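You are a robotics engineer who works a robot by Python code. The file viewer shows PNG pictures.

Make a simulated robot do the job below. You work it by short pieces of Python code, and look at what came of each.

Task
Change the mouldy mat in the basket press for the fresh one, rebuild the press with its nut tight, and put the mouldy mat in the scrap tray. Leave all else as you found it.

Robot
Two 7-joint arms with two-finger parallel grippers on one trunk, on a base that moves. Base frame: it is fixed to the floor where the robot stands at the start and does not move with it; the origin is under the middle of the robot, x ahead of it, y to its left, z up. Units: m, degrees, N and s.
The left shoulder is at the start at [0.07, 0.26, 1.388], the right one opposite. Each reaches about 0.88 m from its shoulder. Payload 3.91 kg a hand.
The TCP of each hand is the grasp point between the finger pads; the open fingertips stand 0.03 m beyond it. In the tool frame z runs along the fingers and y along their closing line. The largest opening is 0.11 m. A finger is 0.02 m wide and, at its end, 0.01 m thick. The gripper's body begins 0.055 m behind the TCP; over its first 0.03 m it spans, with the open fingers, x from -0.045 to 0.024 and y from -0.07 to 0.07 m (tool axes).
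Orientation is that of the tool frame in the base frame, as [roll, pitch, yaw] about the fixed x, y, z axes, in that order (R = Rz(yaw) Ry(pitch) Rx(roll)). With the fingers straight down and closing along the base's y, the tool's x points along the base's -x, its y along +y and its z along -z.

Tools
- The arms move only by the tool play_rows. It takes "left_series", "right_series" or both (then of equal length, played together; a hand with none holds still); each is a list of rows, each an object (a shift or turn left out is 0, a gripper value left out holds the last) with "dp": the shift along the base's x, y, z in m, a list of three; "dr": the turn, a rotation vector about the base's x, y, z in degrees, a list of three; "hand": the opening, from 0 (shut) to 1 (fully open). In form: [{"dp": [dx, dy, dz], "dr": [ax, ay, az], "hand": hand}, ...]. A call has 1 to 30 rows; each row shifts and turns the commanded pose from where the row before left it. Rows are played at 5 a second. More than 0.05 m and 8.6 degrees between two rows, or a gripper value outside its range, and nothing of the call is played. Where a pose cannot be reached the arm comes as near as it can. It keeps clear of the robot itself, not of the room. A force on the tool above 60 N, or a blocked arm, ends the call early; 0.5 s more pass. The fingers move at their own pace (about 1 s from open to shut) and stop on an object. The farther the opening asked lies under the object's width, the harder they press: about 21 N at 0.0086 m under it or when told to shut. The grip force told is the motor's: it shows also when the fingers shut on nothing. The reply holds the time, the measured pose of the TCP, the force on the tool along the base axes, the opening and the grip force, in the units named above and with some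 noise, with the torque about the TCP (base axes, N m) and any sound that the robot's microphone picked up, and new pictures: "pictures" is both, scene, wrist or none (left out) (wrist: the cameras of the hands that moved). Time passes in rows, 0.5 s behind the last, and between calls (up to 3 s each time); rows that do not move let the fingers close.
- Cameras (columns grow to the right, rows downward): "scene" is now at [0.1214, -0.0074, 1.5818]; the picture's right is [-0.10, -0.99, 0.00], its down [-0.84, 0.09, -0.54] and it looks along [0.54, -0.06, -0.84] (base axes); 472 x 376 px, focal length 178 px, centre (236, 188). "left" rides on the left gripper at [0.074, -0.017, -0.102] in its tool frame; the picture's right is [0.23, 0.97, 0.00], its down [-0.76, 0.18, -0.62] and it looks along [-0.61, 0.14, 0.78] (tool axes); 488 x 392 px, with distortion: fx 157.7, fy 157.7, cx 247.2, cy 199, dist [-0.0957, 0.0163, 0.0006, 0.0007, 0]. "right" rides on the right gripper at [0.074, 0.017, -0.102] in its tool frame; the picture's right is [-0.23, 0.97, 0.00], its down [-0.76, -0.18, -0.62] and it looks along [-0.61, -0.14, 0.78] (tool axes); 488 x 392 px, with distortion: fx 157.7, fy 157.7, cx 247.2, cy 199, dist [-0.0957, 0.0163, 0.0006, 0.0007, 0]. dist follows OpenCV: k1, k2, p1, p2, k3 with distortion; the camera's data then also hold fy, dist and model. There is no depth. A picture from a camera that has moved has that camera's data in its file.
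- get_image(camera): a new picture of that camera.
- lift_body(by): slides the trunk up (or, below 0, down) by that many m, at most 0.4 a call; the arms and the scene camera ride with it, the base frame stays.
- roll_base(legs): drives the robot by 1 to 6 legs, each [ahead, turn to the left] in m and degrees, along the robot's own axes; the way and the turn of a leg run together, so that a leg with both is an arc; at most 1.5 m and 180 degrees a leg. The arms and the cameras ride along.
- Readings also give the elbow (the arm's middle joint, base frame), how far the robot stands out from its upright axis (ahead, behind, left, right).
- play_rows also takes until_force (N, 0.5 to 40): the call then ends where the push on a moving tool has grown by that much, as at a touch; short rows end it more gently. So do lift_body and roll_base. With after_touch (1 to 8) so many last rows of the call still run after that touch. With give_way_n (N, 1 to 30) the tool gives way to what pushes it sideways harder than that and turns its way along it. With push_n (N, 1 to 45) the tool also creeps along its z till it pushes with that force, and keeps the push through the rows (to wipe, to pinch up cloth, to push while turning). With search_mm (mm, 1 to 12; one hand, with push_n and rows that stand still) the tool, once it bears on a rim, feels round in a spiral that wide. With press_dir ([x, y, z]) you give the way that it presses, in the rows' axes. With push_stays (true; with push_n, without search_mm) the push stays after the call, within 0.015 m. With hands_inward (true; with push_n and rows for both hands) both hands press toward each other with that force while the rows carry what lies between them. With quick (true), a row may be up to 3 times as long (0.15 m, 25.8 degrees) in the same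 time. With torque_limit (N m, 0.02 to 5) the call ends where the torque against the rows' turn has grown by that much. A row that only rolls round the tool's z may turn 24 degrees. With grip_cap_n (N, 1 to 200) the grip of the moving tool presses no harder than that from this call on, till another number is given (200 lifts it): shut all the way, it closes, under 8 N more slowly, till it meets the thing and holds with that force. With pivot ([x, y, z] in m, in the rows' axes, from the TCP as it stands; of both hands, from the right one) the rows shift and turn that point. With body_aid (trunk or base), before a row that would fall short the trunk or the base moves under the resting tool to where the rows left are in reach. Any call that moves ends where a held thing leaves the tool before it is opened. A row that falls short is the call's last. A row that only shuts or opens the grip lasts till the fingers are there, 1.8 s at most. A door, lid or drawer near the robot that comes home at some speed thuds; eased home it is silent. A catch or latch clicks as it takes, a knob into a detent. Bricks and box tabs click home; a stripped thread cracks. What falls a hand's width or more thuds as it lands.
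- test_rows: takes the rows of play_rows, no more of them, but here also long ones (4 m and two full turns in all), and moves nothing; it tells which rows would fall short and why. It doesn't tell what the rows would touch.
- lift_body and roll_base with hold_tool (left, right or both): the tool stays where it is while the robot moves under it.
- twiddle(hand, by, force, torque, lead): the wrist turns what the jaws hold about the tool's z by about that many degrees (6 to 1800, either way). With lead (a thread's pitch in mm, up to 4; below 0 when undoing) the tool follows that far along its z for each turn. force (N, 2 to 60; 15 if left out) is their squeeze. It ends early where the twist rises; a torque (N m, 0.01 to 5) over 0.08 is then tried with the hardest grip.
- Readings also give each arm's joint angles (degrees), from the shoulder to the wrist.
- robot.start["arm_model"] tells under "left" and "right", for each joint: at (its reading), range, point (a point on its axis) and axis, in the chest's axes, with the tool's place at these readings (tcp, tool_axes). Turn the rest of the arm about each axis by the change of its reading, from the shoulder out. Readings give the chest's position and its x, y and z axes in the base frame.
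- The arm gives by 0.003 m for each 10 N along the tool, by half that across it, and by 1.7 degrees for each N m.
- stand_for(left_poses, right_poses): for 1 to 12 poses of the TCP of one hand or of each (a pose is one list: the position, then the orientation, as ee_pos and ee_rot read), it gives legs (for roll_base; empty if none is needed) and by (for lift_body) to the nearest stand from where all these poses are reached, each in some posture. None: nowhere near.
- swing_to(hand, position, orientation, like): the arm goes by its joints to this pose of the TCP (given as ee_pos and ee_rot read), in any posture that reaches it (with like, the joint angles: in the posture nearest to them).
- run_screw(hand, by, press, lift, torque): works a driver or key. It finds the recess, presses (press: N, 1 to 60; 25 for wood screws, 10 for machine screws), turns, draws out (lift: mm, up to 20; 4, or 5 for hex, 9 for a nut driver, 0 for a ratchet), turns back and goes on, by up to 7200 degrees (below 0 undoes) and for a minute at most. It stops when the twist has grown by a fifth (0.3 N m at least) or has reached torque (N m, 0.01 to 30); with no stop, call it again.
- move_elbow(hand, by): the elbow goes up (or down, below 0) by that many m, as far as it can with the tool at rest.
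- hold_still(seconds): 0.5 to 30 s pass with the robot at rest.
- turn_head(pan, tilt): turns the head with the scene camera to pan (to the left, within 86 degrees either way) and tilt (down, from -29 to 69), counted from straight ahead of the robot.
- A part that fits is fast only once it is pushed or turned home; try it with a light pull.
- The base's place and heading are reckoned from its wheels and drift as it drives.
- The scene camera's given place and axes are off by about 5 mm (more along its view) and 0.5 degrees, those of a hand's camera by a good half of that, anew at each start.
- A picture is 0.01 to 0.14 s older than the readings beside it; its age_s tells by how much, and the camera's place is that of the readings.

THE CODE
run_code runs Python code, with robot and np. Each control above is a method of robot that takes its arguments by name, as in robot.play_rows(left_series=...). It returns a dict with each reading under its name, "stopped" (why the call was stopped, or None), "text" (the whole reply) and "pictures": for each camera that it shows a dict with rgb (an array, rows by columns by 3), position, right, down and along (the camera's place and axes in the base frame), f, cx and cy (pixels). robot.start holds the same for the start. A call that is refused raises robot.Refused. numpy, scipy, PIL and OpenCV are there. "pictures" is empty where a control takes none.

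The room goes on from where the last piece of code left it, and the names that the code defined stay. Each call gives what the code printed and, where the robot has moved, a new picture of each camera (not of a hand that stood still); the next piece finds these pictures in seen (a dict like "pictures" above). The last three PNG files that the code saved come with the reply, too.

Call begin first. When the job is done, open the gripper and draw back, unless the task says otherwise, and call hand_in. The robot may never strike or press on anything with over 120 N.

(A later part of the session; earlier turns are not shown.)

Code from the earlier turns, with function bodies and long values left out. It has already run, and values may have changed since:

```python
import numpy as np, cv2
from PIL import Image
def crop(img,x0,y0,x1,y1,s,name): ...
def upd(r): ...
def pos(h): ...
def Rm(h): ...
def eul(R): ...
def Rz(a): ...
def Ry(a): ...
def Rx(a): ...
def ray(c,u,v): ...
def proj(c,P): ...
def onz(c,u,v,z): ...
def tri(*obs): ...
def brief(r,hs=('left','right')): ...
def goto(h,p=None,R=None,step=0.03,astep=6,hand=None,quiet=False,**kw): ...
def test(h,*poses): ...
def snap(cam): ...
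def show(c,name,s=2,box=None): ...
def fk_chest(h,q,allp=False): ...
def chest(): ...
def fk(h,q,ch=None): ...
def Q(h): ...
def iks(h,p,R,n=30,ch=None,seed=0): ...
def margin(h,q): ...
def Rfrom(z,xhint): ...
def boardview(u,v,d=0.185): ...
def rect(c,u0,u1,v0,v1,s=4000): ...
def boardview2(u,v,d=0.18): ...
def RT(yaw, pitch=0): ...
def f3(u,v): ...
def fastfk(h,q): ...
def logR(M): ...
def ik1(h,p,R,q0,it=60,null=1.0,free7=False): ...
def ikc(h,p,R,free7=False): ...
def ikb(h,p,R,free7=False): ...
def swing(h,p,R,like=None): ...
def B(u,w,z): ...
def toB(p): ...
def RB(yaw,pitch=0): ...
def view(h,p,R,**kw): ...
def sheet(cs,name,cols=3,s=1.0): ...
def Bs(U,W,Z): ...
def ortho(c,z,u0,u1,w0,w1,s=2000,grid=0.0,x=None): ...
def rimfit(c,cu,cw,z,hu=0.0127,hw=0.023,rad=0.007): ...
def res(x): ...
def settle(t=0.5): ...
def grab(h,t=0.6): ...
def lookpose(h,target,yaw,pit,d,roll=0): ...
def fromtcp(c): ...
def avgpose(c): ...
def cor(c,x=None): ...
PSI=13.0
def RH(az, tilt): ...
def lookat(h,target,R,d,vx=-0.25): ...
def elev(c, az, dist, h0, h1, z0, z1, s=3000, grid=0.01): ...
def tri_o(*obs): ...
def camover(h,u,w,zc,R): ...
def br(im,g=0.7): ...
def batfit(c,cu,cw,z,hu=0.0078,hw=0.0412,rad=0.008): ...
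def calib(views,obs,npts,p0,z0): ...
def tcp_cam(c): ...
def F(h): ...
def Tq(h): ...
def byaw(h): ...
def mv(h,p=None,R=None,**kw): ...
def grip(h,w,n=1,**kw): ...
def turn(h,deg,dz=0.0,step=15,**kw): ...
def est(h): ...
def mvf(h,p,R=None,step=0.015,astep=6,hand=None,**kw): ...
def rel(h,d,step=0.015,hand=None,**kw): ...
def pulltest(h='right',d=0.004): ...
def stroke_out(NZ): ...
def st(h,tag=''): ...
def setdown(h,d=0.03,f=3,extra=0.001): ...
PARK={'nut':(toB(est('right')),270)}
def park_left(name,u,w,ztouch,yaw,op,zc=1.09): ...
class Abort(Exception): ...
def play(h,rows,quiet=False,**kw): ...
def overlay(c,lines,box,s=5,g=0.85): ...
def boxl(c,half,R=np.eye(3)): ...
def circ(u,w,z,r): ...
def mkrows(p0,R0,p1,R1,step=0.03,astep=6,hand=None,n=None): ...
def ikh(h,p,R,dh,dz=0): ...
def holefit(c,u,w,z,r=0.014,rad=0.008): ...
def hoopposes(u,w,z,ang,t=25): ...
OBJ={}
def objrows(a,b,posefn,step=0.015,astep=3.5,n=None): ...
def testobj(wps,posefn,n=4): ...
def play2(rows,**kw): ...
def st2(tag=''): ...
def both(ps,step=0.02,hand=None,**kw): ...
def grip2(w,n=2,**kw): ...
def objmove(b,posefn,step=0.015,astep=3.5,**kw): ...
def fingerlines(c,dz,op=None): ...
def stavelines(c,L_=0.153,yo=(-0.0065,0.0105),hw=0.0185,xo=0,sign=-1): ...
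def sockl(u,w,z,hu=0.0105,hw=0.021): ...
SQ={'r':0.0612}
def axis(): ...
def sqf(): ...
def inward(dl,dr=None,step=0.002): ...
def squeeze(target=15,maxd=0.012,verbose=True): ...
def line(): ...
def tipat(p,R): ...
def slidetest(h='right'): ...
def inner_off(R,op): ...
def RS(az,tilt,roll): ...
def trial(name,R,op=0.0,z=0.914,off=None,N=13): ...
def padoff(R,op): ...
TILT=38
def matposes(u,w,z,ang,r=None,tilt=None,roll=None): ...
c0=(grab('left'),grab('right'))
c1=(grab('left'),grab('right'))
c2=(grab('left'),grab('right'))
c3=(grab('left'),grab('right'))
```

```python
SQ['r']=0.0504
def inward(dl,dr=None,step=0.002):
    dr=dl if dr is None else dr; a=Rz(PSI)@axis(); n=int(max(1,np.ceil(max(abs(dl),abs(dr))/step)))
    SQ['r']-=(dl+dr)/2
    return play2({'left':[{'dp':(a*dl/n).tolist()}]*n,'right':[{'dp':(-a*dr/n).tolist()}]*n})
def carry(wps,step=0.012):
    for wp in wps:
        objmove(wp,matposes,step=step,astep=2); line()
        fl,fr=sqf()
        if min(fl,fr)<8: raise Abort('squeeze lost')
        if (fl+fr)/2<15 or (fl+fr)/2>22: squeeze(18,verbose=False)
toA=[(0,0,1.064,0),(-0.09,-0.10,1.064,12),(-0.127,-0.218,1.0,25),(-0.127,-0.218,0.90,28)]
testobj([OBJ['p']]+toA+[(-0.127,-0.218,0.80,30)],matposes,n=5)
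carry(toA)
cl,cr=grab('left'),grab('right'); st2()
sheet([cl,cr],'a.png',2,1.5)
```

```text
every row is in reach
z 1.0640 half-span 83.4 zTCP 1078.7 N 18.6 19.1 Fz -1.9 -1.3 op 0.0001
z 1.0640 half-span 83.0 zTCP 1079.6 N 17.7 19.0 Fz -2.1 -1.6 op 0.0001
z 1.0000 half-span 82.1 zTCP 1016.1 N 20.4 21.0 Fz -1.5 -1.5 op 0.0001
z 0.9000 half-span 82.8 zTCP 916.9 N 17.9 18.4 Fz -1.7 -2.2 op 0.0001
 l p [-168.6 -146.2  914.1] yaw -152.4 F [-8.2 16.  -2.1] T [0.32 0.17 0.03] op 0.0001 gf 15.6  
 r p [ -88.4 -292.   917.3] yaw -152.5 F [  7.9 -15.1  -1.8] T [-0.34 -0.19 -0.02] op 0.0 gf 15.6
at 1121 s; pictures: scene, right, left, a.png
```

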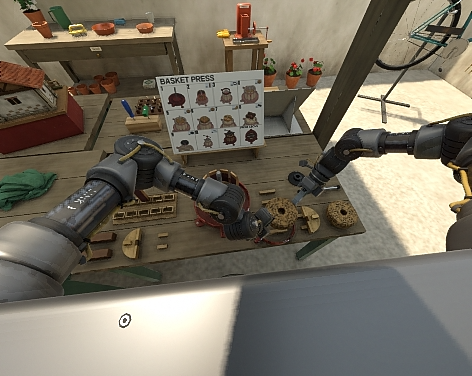

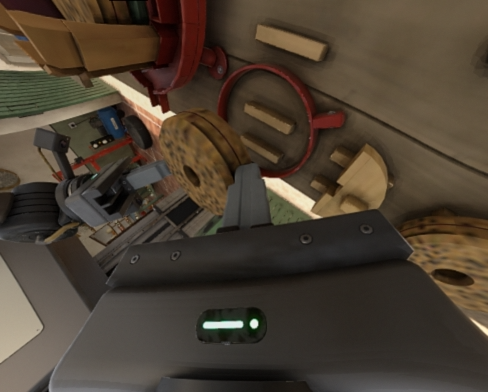

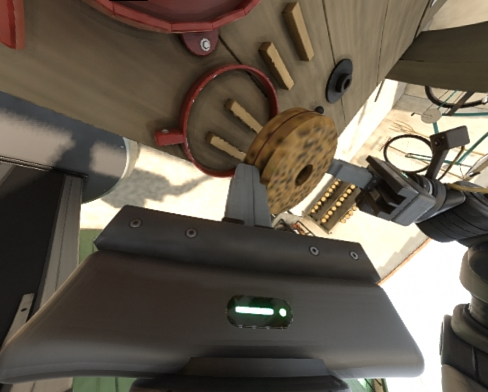

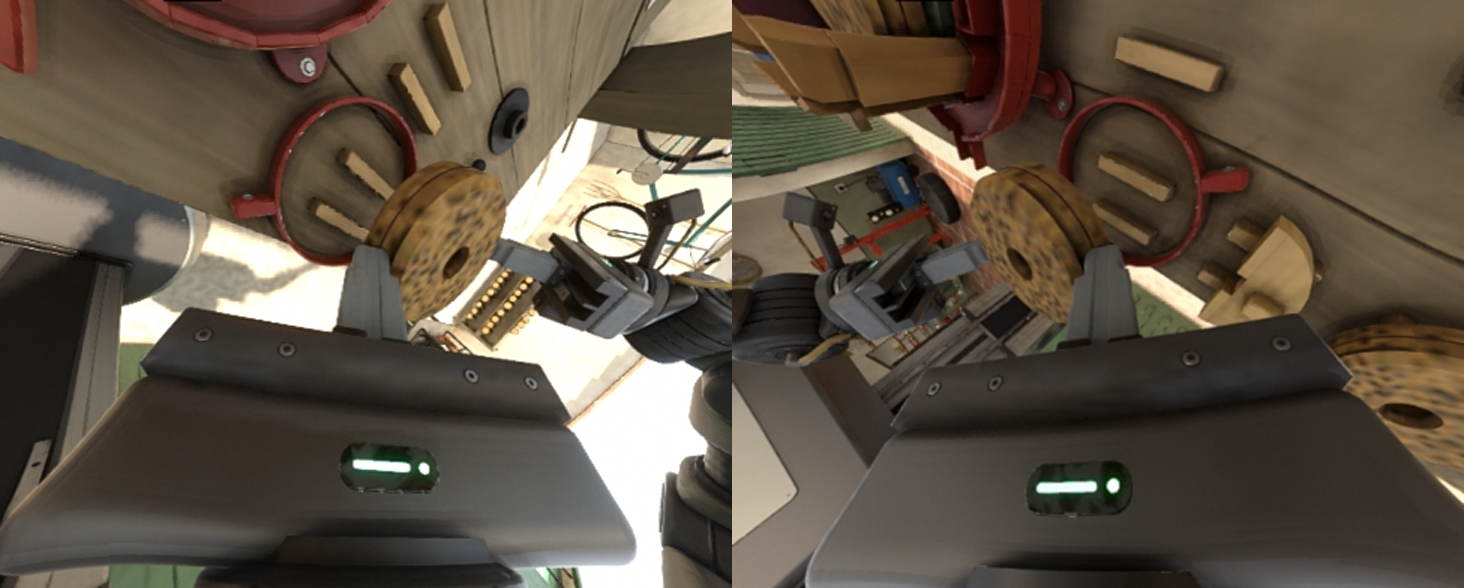

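```python
def lower_until(zmin,step=0.0015,thr=1.5):
    u,w,z,a=OBJ['p']
    while z>zmin:
        z-=step; objmove((u,w,z,a),matposes); fz=F('left')[2]+F('right')[2]
        if fz>thr: line(); return True
    line(); return False
carry([(-0.127,-0.218,0.835,28),(-0.127,-0.218,0.812,28)],step=0.008)
ok=lower_until(0.798); print(ok)
if ok:
    PARK['mat1']=OBJ['p']; inward(-0.010,step=0.003); line(); inward(-0.010,step=0.004); line(); print(SQ)
cl,cr=grab('left'),grab('right'); sheet([cl,cr],'a.png',2,1.5)
```

```text
z 0.8350 half-span 83.5 zTCP 851.7 N 17.2 18.2 Fz -2.1 -2.0 op 0.0001
z 0.8120 half-span 83.9 zTCP 828.9 N 17.1 17.6 Fz -1.9 -2.5 op 0.0001
z 0.8030 half-span 84.3 zTCP 821.6 N 17.0 18.5 Fz 6.3 1.5 op 0.0001
True
z 0.8030 half-span 85.5 zTCP 820.9 N 0.2 0.3 Fz -1.1 -0.2 op 0.0001
z 0.8030 half-span 96.8 zTCP 819.6 N -0.1 -0.1 Fz 0.2 -0.3 op 0.0001
{'r': 0.0704}
at 1132 s; pictures: scene, right, left, a.png
```

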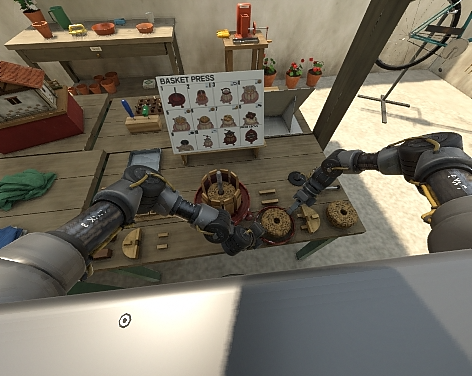

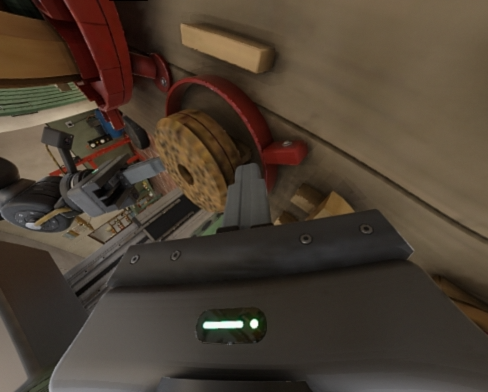

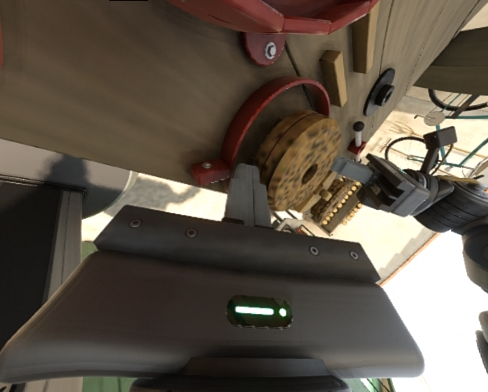

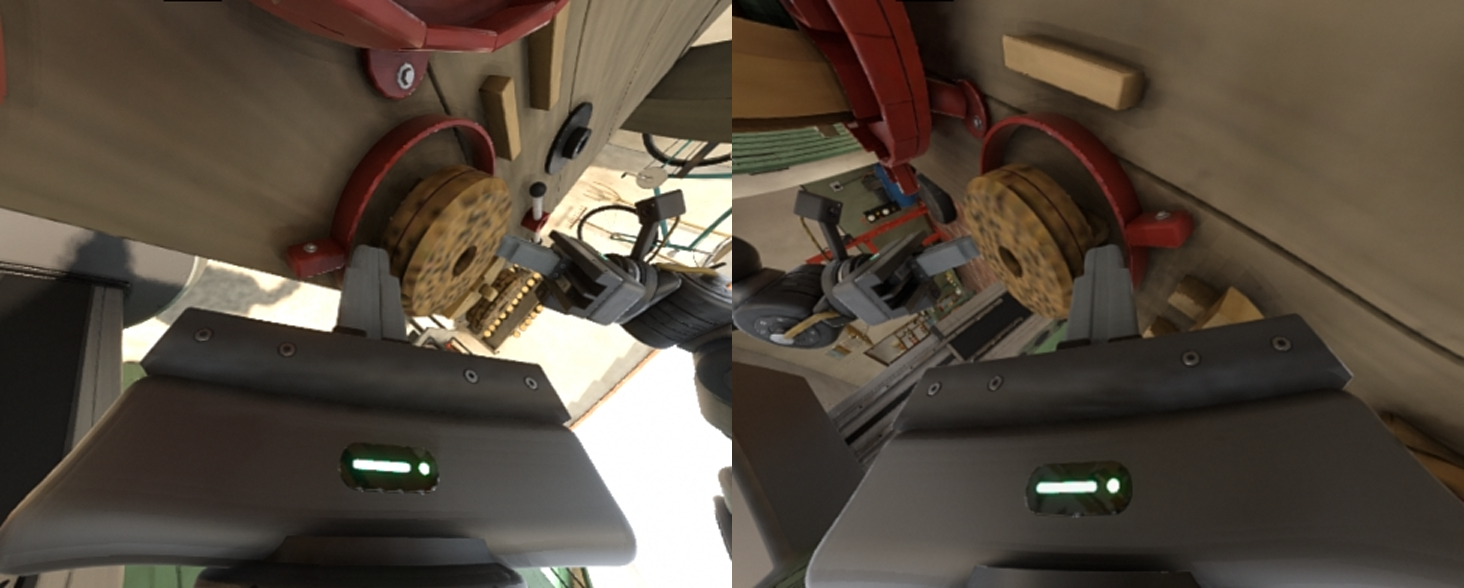

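```python
def travel(wps,step=0.025):
    for wp in wps: objmove(wp,matposes,step=step,astep=4)
def resync(wp,r,step=0.01):
    both(matposes(*wp,r=r),step=step); OBJ['p']=tuple(wp); SQ['r']=r
def squeeze(target=18,maxd=0.018,verbose=False):
    tot=0
    for k in range(20):
        fl,fr=sqf(); f=min(fl,fr)
        if verbose: print('  sq',round(tot*1000,1),round(fl,1),round(fr,1))
        if abs((fl+fr)/2-target)<1.5: return tot
        if max(fl,fr)>8 and f<0.3*max(fl,fr): raise Abort(f'one-sided force {fl} {fr}')
        d=np.clip((target-(fl+fr)/2)*0.0004,-0.002,0.002); inward(d); tot+=d
        if tot>maxd: raise Abort('no contact')
    return tot
travel(toA[::-1]); inward(-0.025,step=0.01); travel([(0,0,0.90,0)])
resync((0,0,0.873,0),0.095); resync((0,0,0.873,0),0.072,0.008); st2()
inward(0.008,step=0.003); squeeze(19); line(); print(SQ)
objmove((0,0,0.885,0),matposes,step=0.003); line(); settle(2); line()
c0=(grab('left'),grab('right'))
fz=F('left')[2]+F('right')[2]
if fz<-2:
    carry([(0,0,0.95,0),(0,0,1.03,0)],step=0.008)
    c1=(grab('left'),grab('right')); sheet([overlay(c,[],(130,70,370,240),3,0.75) for c in c0+c1],'a.png',2)
```

```text
l p [  1.1  97.8 890.8] yaw -179.6 F [-0.3  0.1 -1. ] T [-0.02  0.01  0.02] op 0.0001 gf 15.7  
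 r p [ -0.1 -99.8 890.7] yaw 179.9 F [ 0.1 -0.4  0.2] T [ 0.01 -0.01 -0.03] op 0.0 gf 16.0  
z 0.8730 half-span 84.5 zTCP 890.5 N 18.3 18.6 Fz 0.7 3.3 op 0.0001
{'r': np.float64(0.050214852592314715)}
z 0.8850 half-span 85.3 zTCP 900.1 N 15.9 17.0 Fz -1.6 -2.1 op 0.0001
z 0.8850 half-span 85.3 zTCP 900.0 N 17.0 16.6 Fz -1.2 -2.1 op 0.0001
z 0.9500 half-span 84.8 zTCP 964.6 N 19.5 20.7 Fz -2.2 -0.9 op 0.0001
z 1.0300 half-span 84.8 zTCP 1045.8 N 20.8 20.5 Fz -2.2 -3.1 op 0.0001
at 1162 s; pictures: scene, right, left, a.png
```

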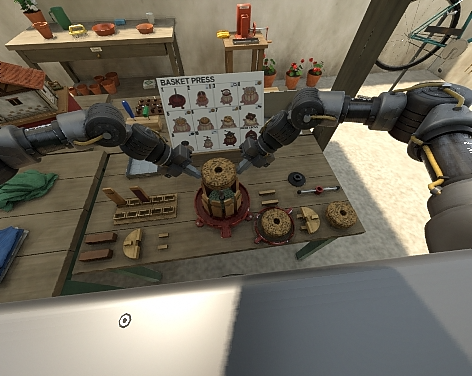

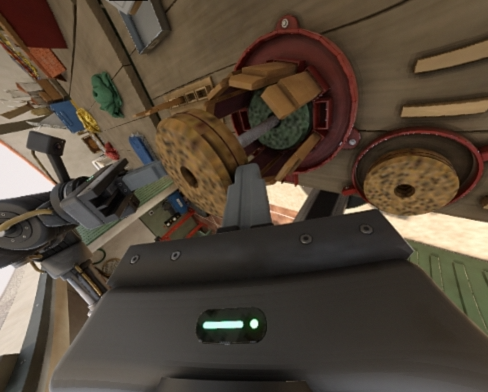

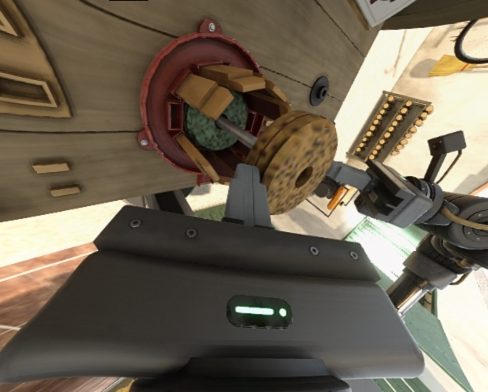

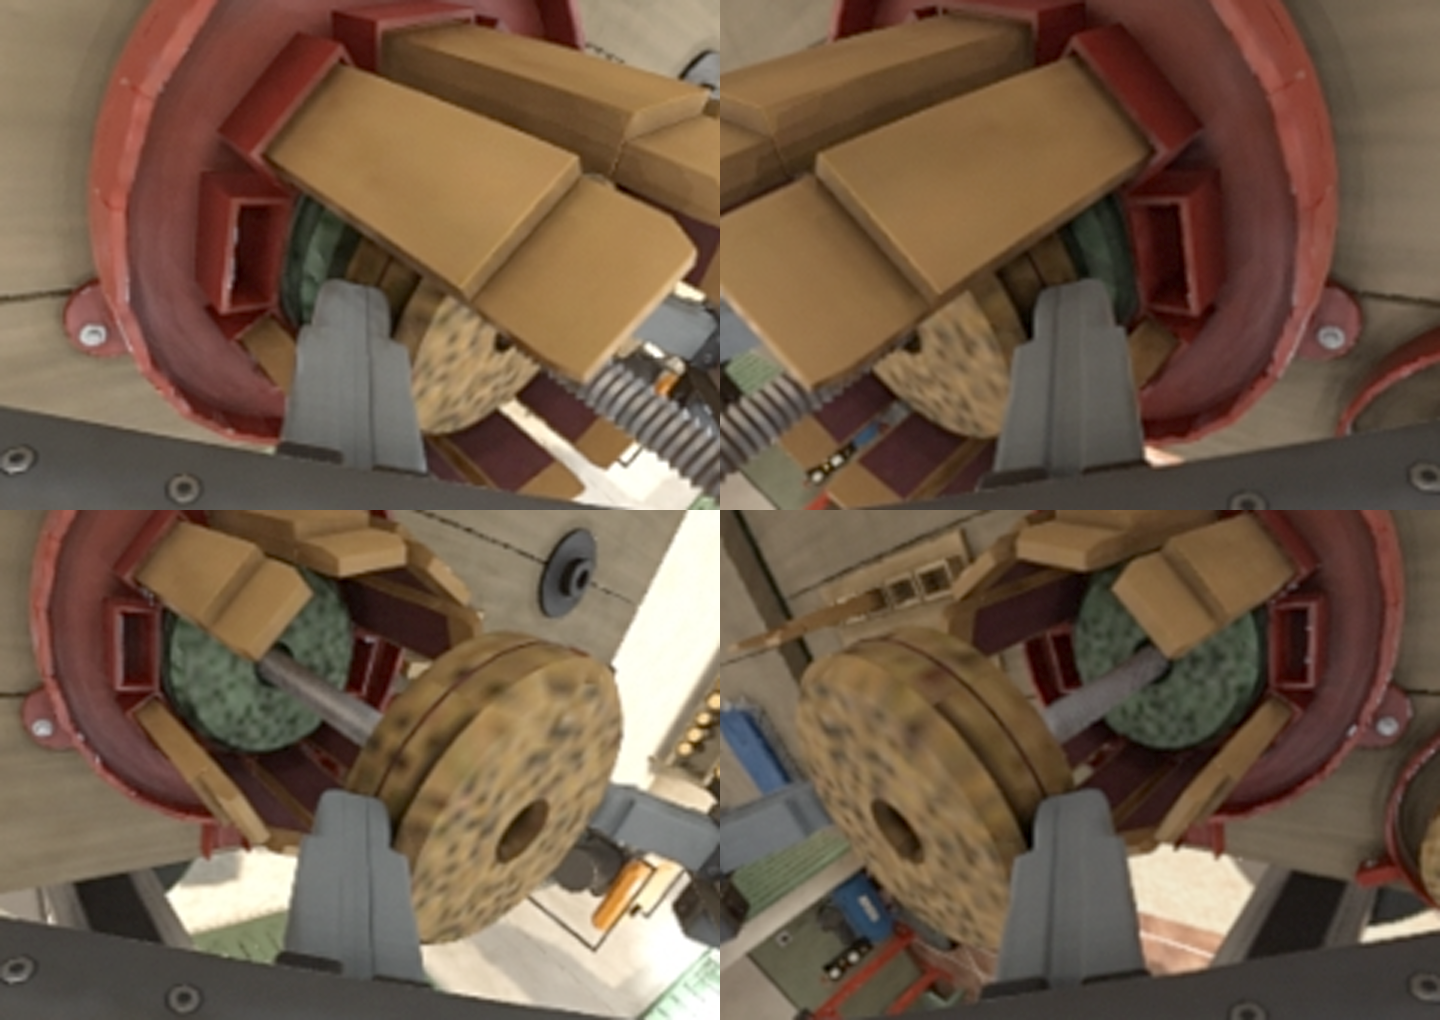

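```python
carry(toA); c1=(grab('left'),grab('right'))
carry([(-0.127,-0.218,0.854,28)],step=0.008)
ok=lower_until(0.838); print(ok)
if ok:
    PARK['mat2']=OBJ['p']; inward(-0.011,step=0.003); line(); inward(-0.010,step=0.004); line(); print(SQ)
c2=(grab('left'),grab('right')); sheet([overlay(c,[],(130,70,370,240),3,0.75) for c in c1+c2],'a.png',2)
```

```text
z 1.0640 half-span 84.9 zTCP 1079.3 N 19.6 19.5 Fz -0.6 -1.7 op 0.0001
z 1.0640 half-span 84.5 zTCP 1080.6 N 22.3 21.8 Fz -2.0 -1.6 op 0.0001
z 1.0000 half-span 85.3 zTCP 1016.3 N 18.2 17.9 Fz -1.5 -2.2 op 0.0001
z 0.9000 half-span 85.5 zTCP 916.5 N 19.4 19.5 Fz -2.5 -2.0 op 0.0001
z 0.8540 half-span 85.5 zTCP 870.7 N 18.0 17.6 Fz -2.6 -1.8 op 0.0001
z 0.8435 half-span 85.7 zTCP 861.2 N 16.7 17.7 Fz 3.7 -1.9 op 0.0001
True
z 0.8435 half-span 88.7 zTCP 860.6 N 0.0 0.0 Fz 0.8 -0.5 op 0.0001
z 0.8435 half-span 100.4 zTCP 860.3 N 0.1 -0.4 Fz -0.1 0.1 op 0.0001
{'r': np.float64(0.0728290024570485)}
at 1183 s; pictures: scene, right, left, a.png
```

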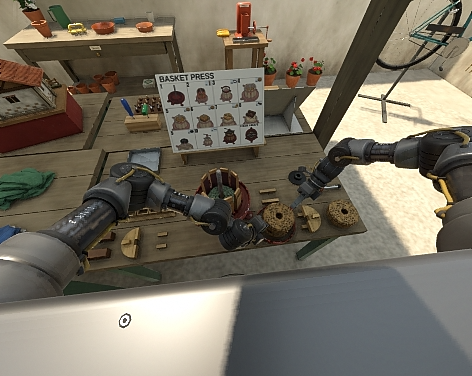

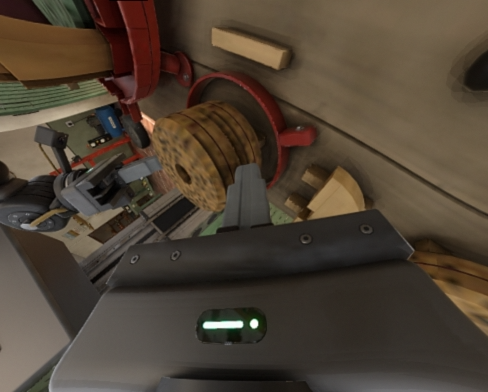

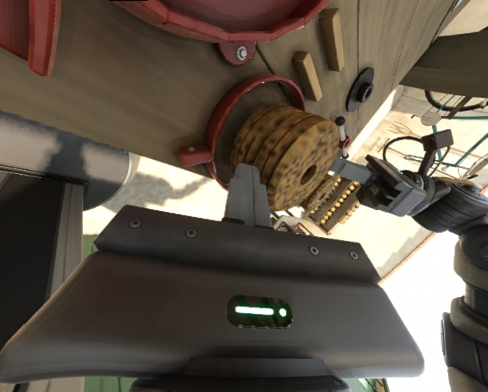

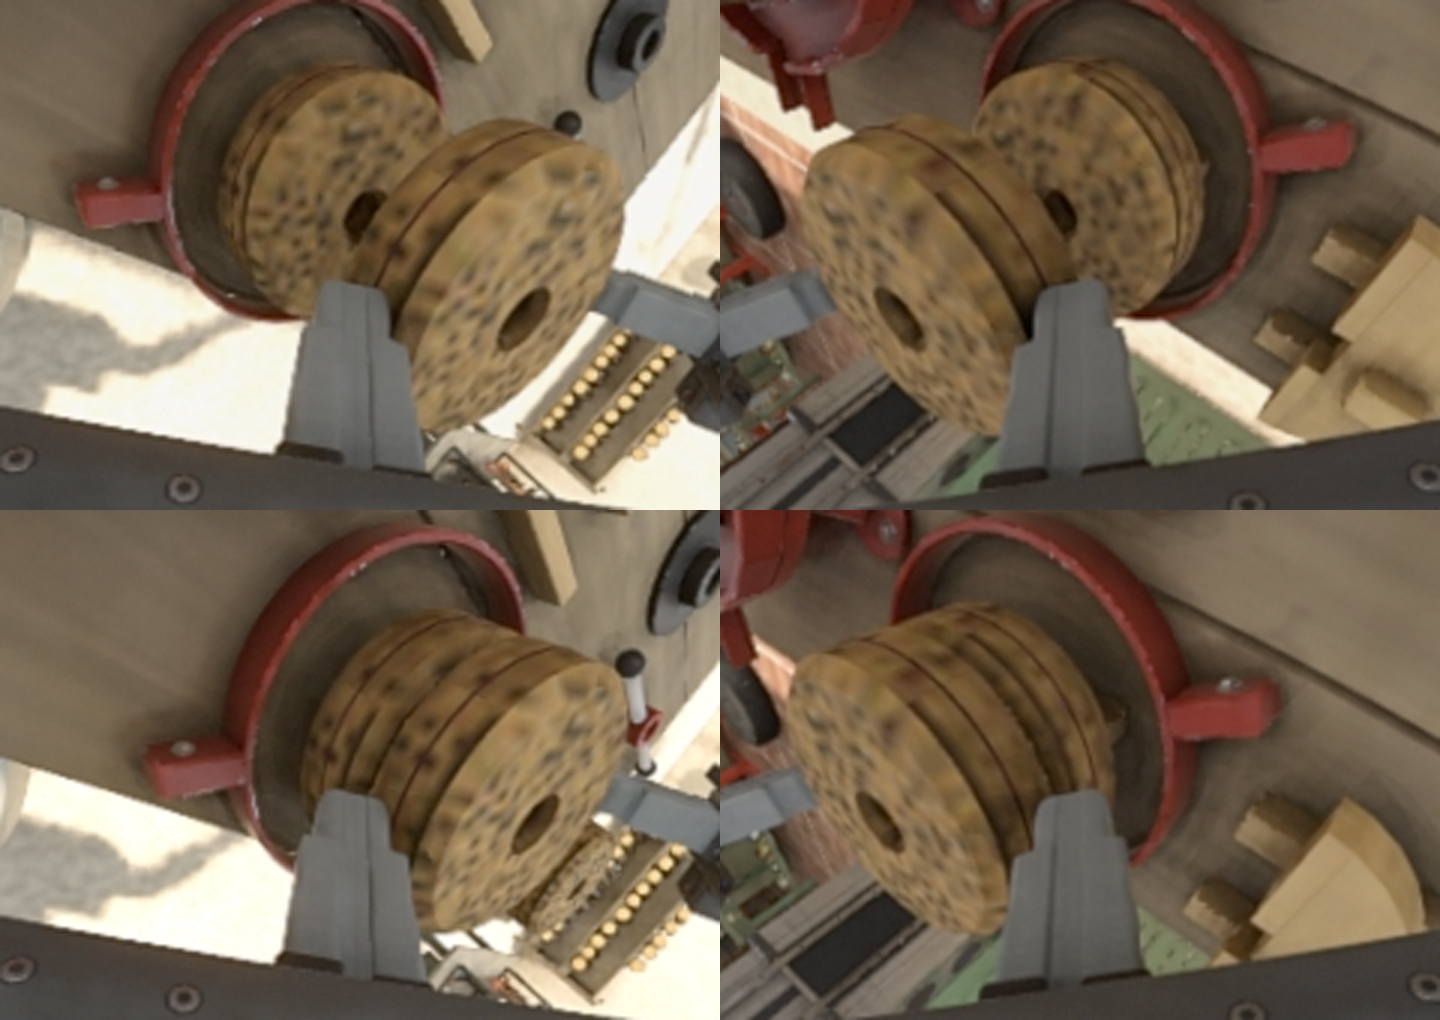

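```python
def edge(h):
    R=Rm(h); return toB(est(h)+R@np.array([0,0.010*np.sign(R[2,1]),0.03]))
travel(toA[::-1]); inward(-0.022,step=0.01); travel([(0,0,0.90,0)])
resync((0,0,0.875,0),0.09); resync((0,0,0.862,0),0.0645,0.006); st2()
r=None
for h in ('left','right'):
    print(h,edge(h)); rel(h,[0,0,-0.028],step=0.002,until_force=3); st(h,'touch'); print(h,edge(h))
c0=(grab('left'),grab('right')); sheet([overlay(c,[],(170,110,330,230),5,0.75) for c in c0],'a.png',2)
```

```text
l p [ -0.5  92.  878.2] yaw -179.9 F [ 0.  -0.8 -0.1] T [0.01 0.02 0.01] op 0.0001 gf 16.9  
 r p [  0.7 -91.7 879.9] yaw 179.9 F [ 0.2 -0.8  0. ] T [0.02 0.03 0.01] op 0.0 gf 16.2  
left [0.0001 0.0642 0.8612]
touch l p [  0.3  91.6 857.8] yaw -179.9 F [ 0.2  0.1 -0.6] T [ 0.01 -0.01 -0.03] op 0.0001 gf 16.3 TOUCH 
left [-0.      0.0651  0.8407]
right [ 0.0004 -0.0653  0.8625]
touch r p [  1.9 -90.5 855.7] yaw 180.0 F [-1.6  0.4  0.3] T [ 0.02 -0.    0.01] op 0.0 gf 16.1 TOUCH 
right [ 0.0012 -0.0643  0.8384]
at 1205 s; pictures: scene, right, left, a.png
```

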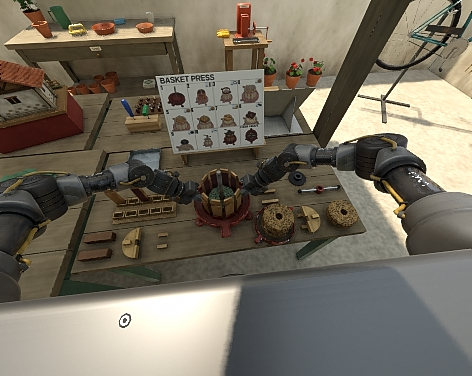

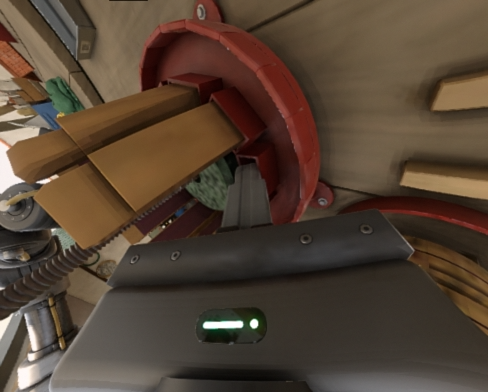

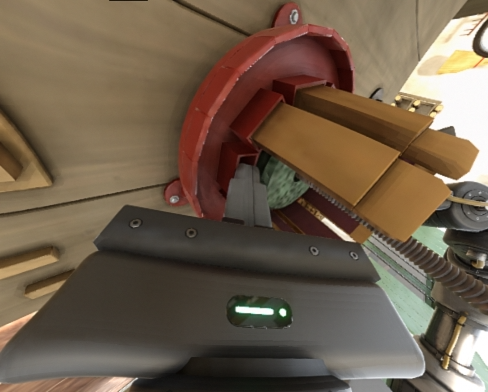

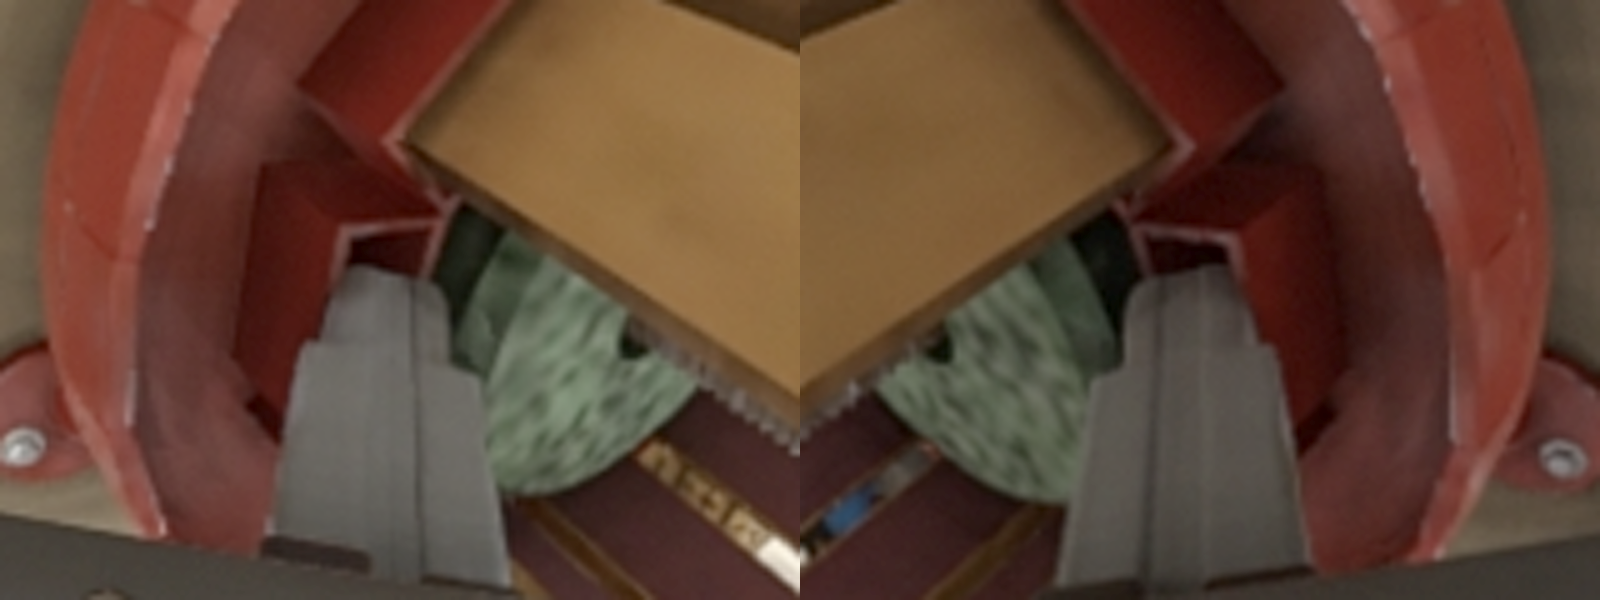

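```python
rel('right',[-0.0008,0,0.0015]); OBJ['p']=(0,0,0.840,0); SQ['r']=0.0647
for k in range(3): inward(0.002); line()
squeeze(19,verbose=True); line(); print(edge('left'),edge('right'))
for z in (0.843,0.846,0.852):
    objmove((0,0,z,0),matposes,step=0.003); line()
settle(3); line()
c0=(grab('left'),grab('right')); sheet([overlay(c,[],(170,110,330,230),5,0.75) for c in c0],'a.png',2)
```

```text
z 0.8400 half-span 89.9 zTCP 857.8 N -0.0 0.1 Fz -0.3 0.3 op 0.0001
z 0.8400 half-span 89.1 zTCP 858.2 N 1.4 4.1 Fz -0.4 0.8 op 0.0001
z 0.8400 half-span 88.7 zTCP 858.4 N 6.9 8.5 Fz 1.3 2.2 op 0.0001
  sq 0 6.9 8.5
  sq 2.0 11.0 12.0
  sq 4.0 13.3 14.3
  sq 6.0 17.6 16.2
  sq 6.8 18.2 19.6
z 0.8400 half-span 87.9 zTCP 859.2 N 18.2 19.6 Fz 3.0 6.1 op 0.0001
[0.     0.0621 0.8405] [ 0.0002 -0.0611  0.8414]
z 0.8430 half-span 87.1 zTCP 859.5 N 17.4 16.8 Fz 0.2 2.1 op 0.0001
z 0.8460 half-span 85.9 zTCP 860.7 N 15.1 14.2 Fz -2.7 -2.2 op 0.0001
z 0.8520 half-span 85.5 zTCP 866.1 N 15.3 13.9 Fz -1.7 -1.6 op 0.0001
z 0.8520 half-span 85.7 zTCP 867.6 N 13.7 14.3 Fz -2.5 -1.1 op 0.0001
at 1216 s; pictures: scene, right, left, a.png
```

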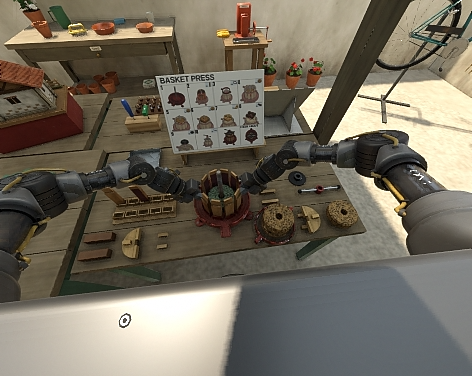

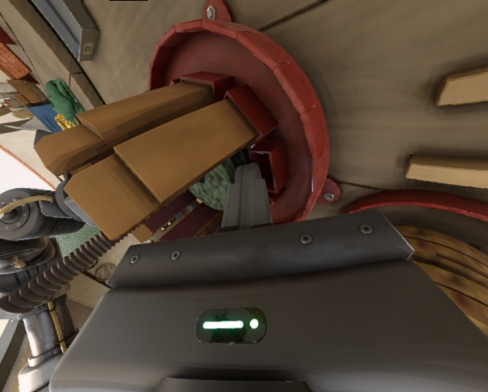

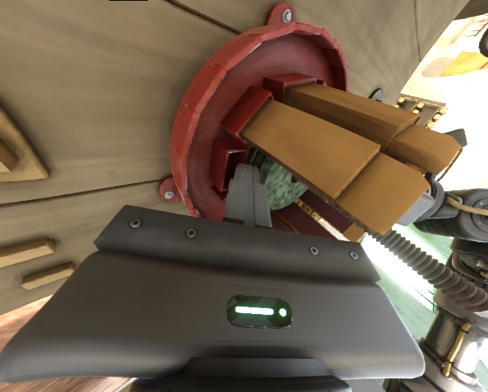

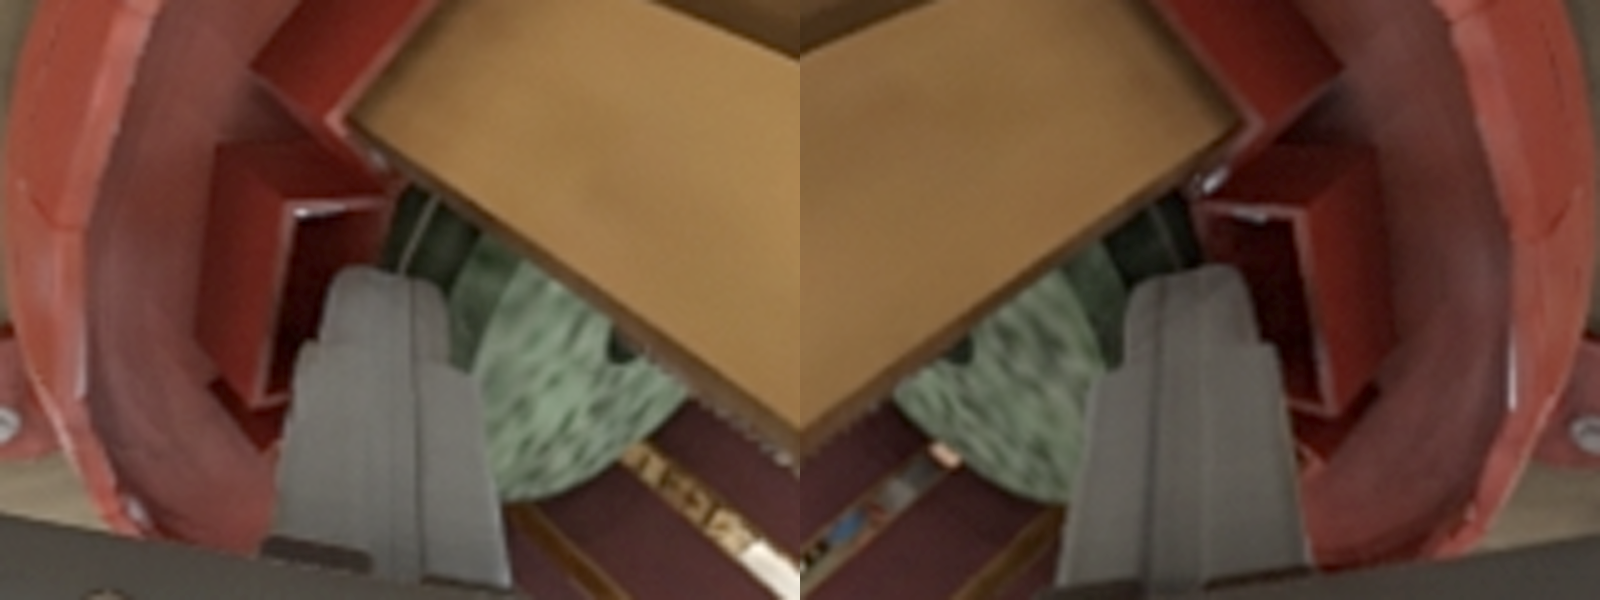

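```python
squeeze(19); line()
for k in range(2):
    objmove((0,0,0.875,0),matposes,step=0.02); objmove((0,0,0.852,0),matposes,step=0.02)
line(); c1=(grab('left'),grab('right'))
assert F('left')[2]+F('right')[2]<-1.5
carry([(0,0,0.95,0),(0,0,1.035,0)],step=0.008); c2=(grab('left'),grab('right'))
sheet([overlay(c,[],(150,90,350,240),3.6,0.75) for c in c1+c2],'a.png',2)
LS=(-0.135,0.185)
toL=[(0,0,1.074,0),(-0.09,0.09,1.074,-12),(*LS,1.0,-25),(*LS,0.90,-28)]
testobj([OBJ['p']]+toL+[(*LS,0.79,-28)],matposes,n=5)
```

```text
z 0.8520 half-span 85.2 zTCP 866.4 N 19.0 18.9 Fz -1.3 -1.4 op 0.0001
z 0.8520 half-span 86.2 zTCP 867.4 N 18.4 18.3 Fz -2.4 -1.4 op 0.0001
z 0.9500 half-span 85.6 zTCP 965.0 N 20.7 19.4 Fz -2.1 -1.8 op 0.0001
z 1.0350 half-span 85.4 zTCP 1050.1 N 22.4 22.1 Fz -1.1 -1.5 op 0.0001
every row is in reach
at 1232 s; pictures: scene, right, left, a.png
```

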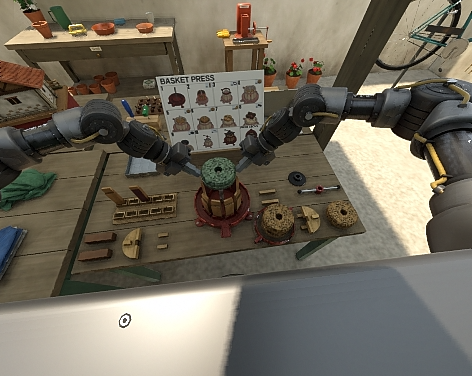

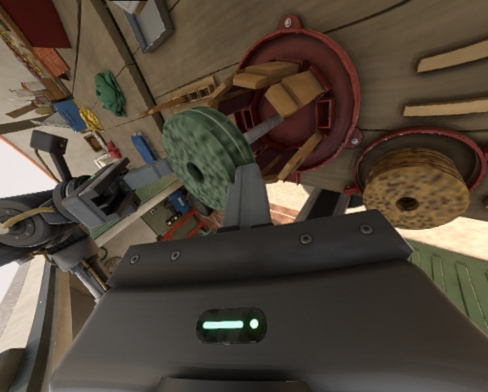

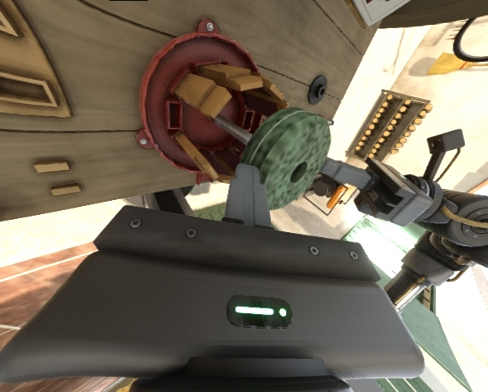

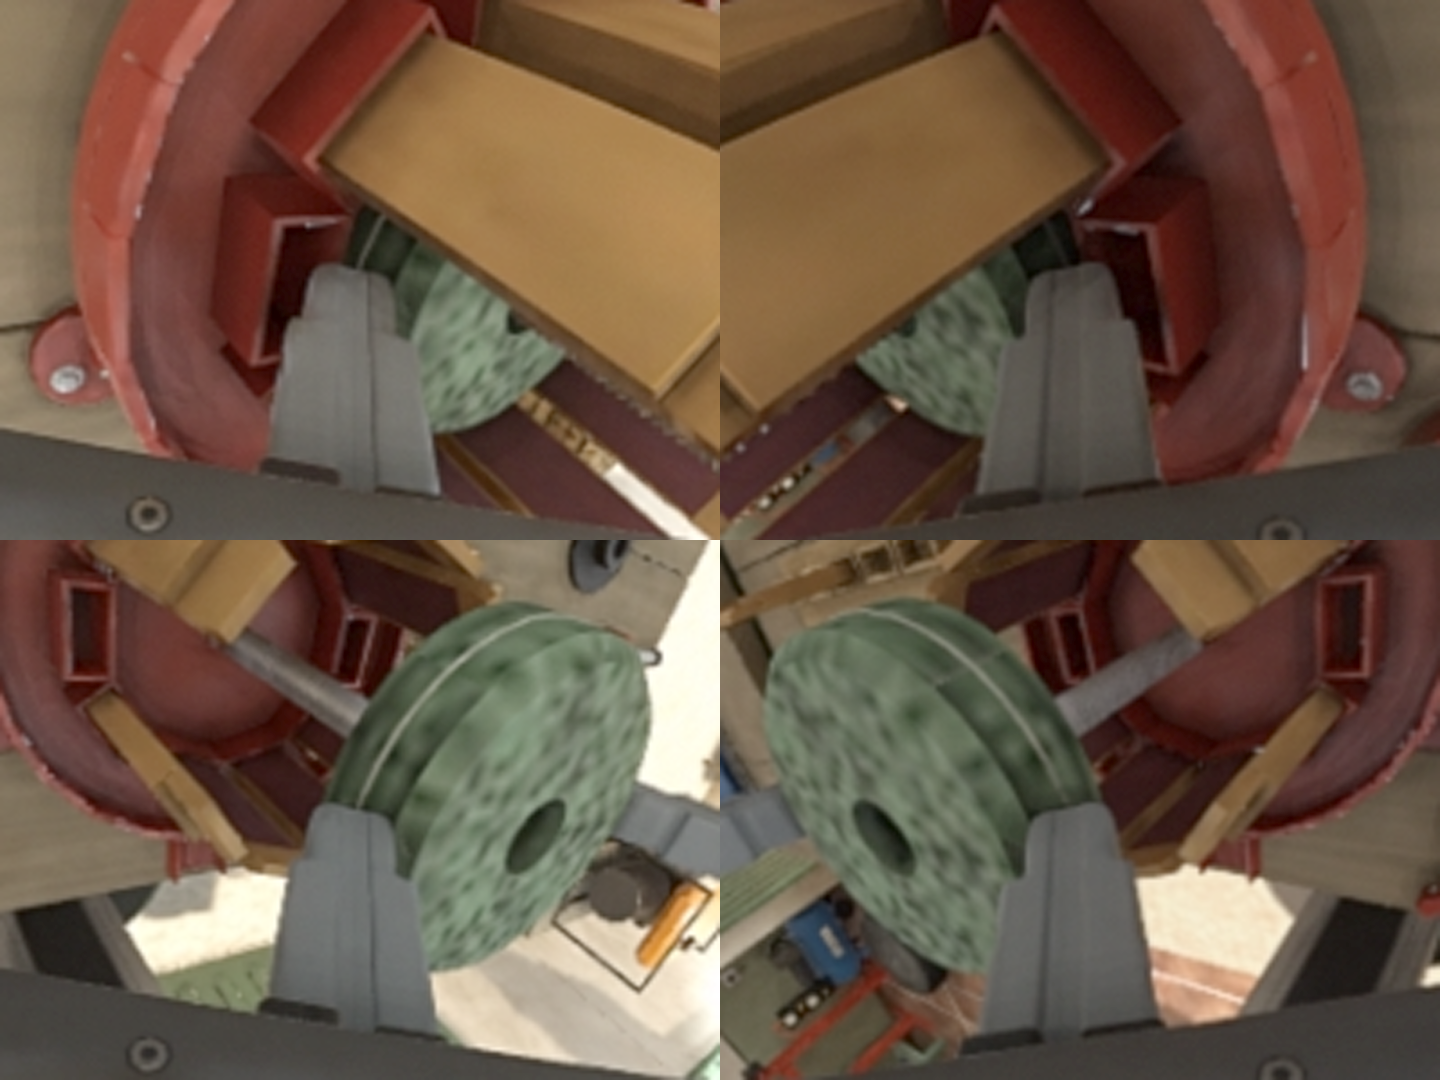

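```python
import inspect
line()
carry(toL)
```

```text
z 1.0350 half-span 85.8 zTCP 1050.4 N 17.9 19.2 Fz -1.9 -2.2 op 0.0001
z 1.0740 half-span 84.8 zTCP 1089.0 N 18.7 19.4 Fz -1.6 -1.4 op 0.0001
z 1.0740 half-span 85.0 zTCP 1088.9 N 20.8 20.9 Fz -1.8 -0.8 op 0.0001
z 1.0000 half-span 84.4 zTCP 1016.8 N 20.6 20.5 Fz -0.4 -3.2 op 0.0001
z 0.9000 half-span 86.2 zTCP 916.1 N 19.4 19.6 Fz -2.0 -2.4 op 0.0001
at 1242 s; pictures: scene, right, left
```

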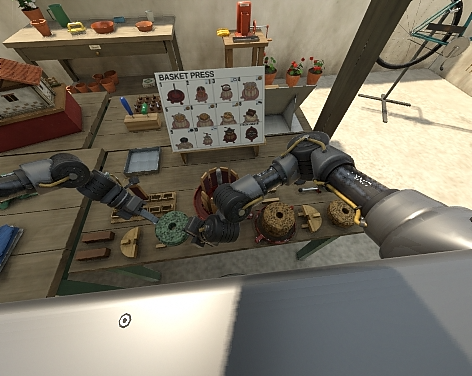

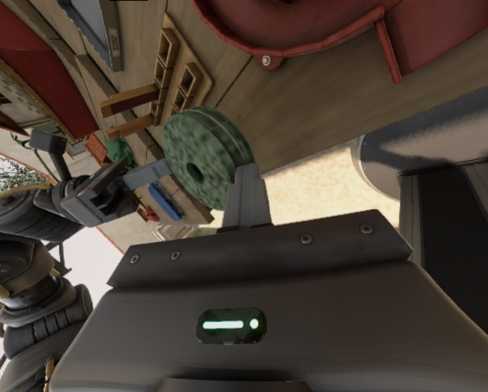

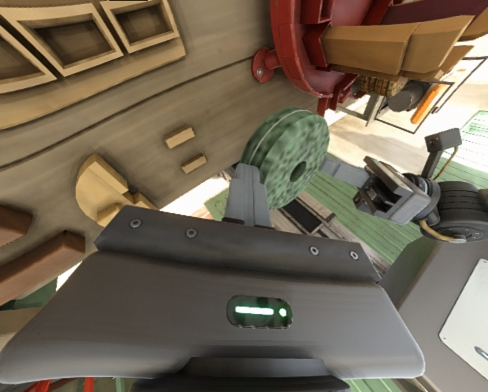

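```python
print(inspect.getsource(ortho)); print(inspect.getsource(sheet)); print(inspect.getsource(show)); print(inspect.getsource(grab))
c=seen['left']
im=ortho(c,0.775,-0.25,0.1,0.05,0.5,2000,0.05)
print(type(im))
```

```text
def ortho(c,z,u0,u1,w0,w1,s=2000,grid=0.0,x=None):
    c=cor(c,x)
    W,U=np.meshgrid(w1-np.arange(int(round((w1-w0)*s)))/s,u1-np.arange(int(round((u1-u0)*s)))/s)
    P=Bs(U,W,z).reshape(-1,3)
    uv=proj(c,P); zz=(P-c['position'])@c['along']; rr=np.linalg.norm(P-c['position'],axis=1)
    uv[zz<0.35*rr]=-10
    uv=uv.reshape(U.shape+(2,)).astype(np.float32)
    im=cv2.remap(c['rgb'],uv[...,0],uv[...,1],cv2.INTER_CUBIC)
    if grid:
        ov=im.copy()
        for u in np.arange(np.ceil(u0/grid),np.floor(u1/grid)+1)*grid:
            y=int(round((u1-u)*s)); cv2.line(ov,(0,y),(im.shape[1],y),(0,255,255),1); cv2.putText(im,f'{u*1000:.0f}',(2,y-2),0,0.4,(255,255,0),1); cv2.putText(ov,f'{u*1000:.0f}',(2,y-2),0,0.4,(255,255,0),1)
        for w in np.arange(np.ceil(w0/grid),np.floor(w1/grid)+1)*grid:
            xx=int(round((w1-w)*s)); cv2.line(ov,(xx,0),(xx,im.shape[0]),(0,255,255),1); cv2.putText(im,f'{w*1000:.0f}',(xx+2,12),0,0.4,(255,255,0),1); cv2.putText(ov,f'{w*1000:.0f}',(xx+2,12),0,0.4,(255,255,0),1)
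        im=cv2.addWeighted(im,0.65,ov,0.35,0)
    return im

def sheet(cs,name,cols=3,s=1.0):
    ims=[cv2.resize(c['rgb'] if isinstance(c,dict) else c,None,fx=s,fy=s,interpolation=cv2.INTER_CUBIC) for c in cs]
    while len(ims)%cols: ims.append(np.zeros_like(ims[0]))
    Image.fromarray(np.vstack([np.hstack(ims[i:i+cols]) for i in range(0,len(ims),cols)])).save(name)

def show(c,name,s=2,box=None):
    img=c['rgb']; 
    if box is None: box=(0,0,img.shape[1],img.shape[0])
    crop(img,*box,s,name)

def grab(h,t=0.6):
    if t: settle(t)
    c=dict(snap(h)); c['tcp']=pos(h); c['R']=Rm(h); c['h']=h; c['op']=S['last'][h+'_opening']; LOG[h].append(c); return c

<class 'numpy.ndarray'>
at 1242 s; pictures: none, as the robot has not moved
```

```python
im=ortho(seen['left'],0.775,-0.25,0.1,0.05,0.5,2000,0.05)
Image.fromarray(im).save('o1.png')
im=ortho(seen['scene'],0.77,-0.25,0.55,0.0,0.7,1200,0.05)
Image.fromarray(im).save('o2.png')
```

```text
at 1242 s; pictures: o1.png, o2.png
```

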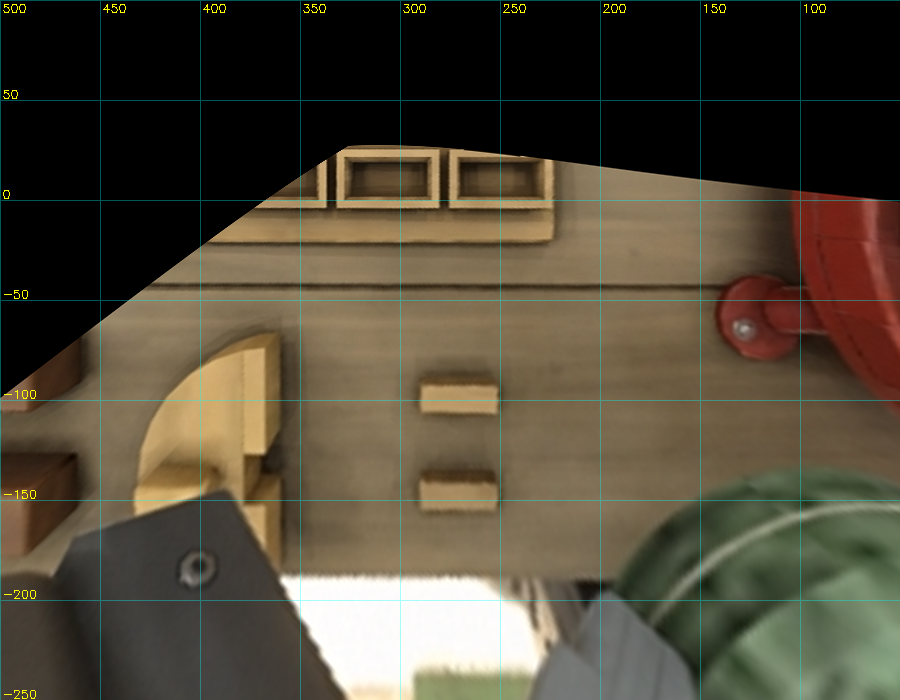

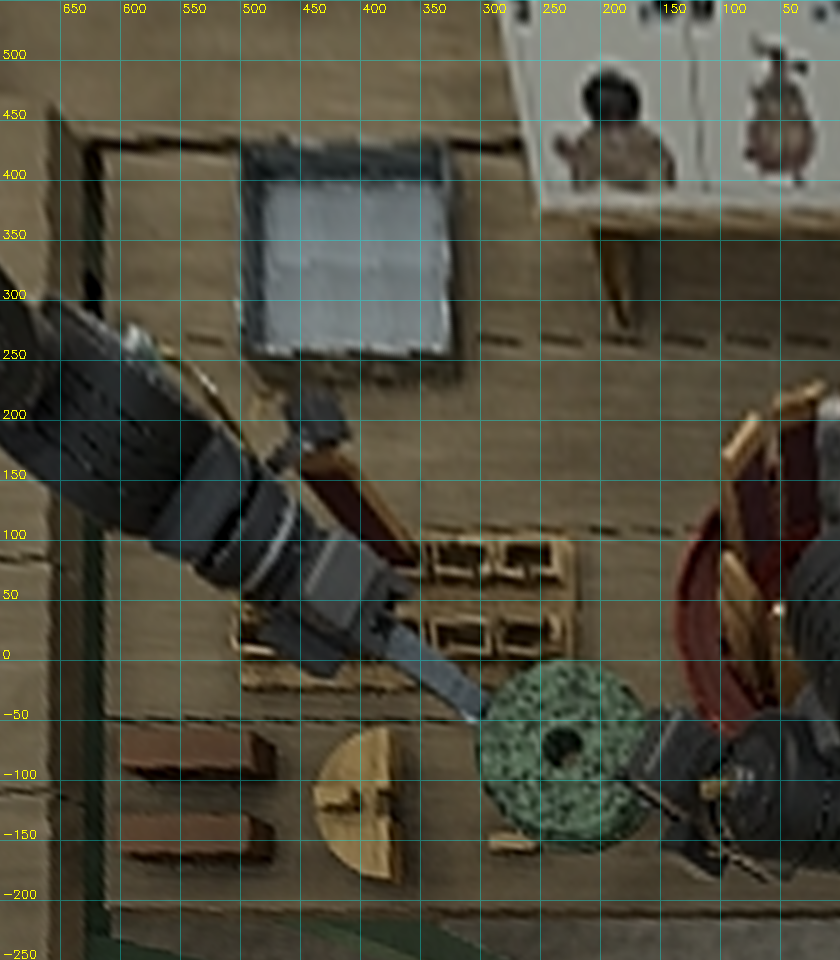

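```python
LS=(-0.133,0.181)
carry([(*LS,0.86,-28)])
carry([(*LS,0.805,-28)],step=0.008)
print(lower_until(0.788))
st2()
```

```text
z 0.8600 half-span 85.9 zTCP 877.0 N 19.6 19.3 Fz -1.4 -3.1 op 0.0001
z 0.8050 half-span 85.7 zTCP 820.2 N 16.8 17.1 Fz -2.1 -2.3 op 0.0001
z 0.7930 half-span 85.7 zTCP 809.5 N 18.4 18.8 Fz -0.6 2.2 op 0.0001
True
 l p [-92.2 258.2 810.4] yaw 152.6 F [ 9.1 16.  -0.6] T [ 0.31 -0.2   0.03] op 0.0001 gf 15.9  
 r p [-171.6  106.4  808.7] yaw 152.0 F [ -9.3 -16.3   2.2] T [-0.26  0.1   0.  ] op 0.0 gf 15.6
at 1250 s; pictures: scene, right, left
```

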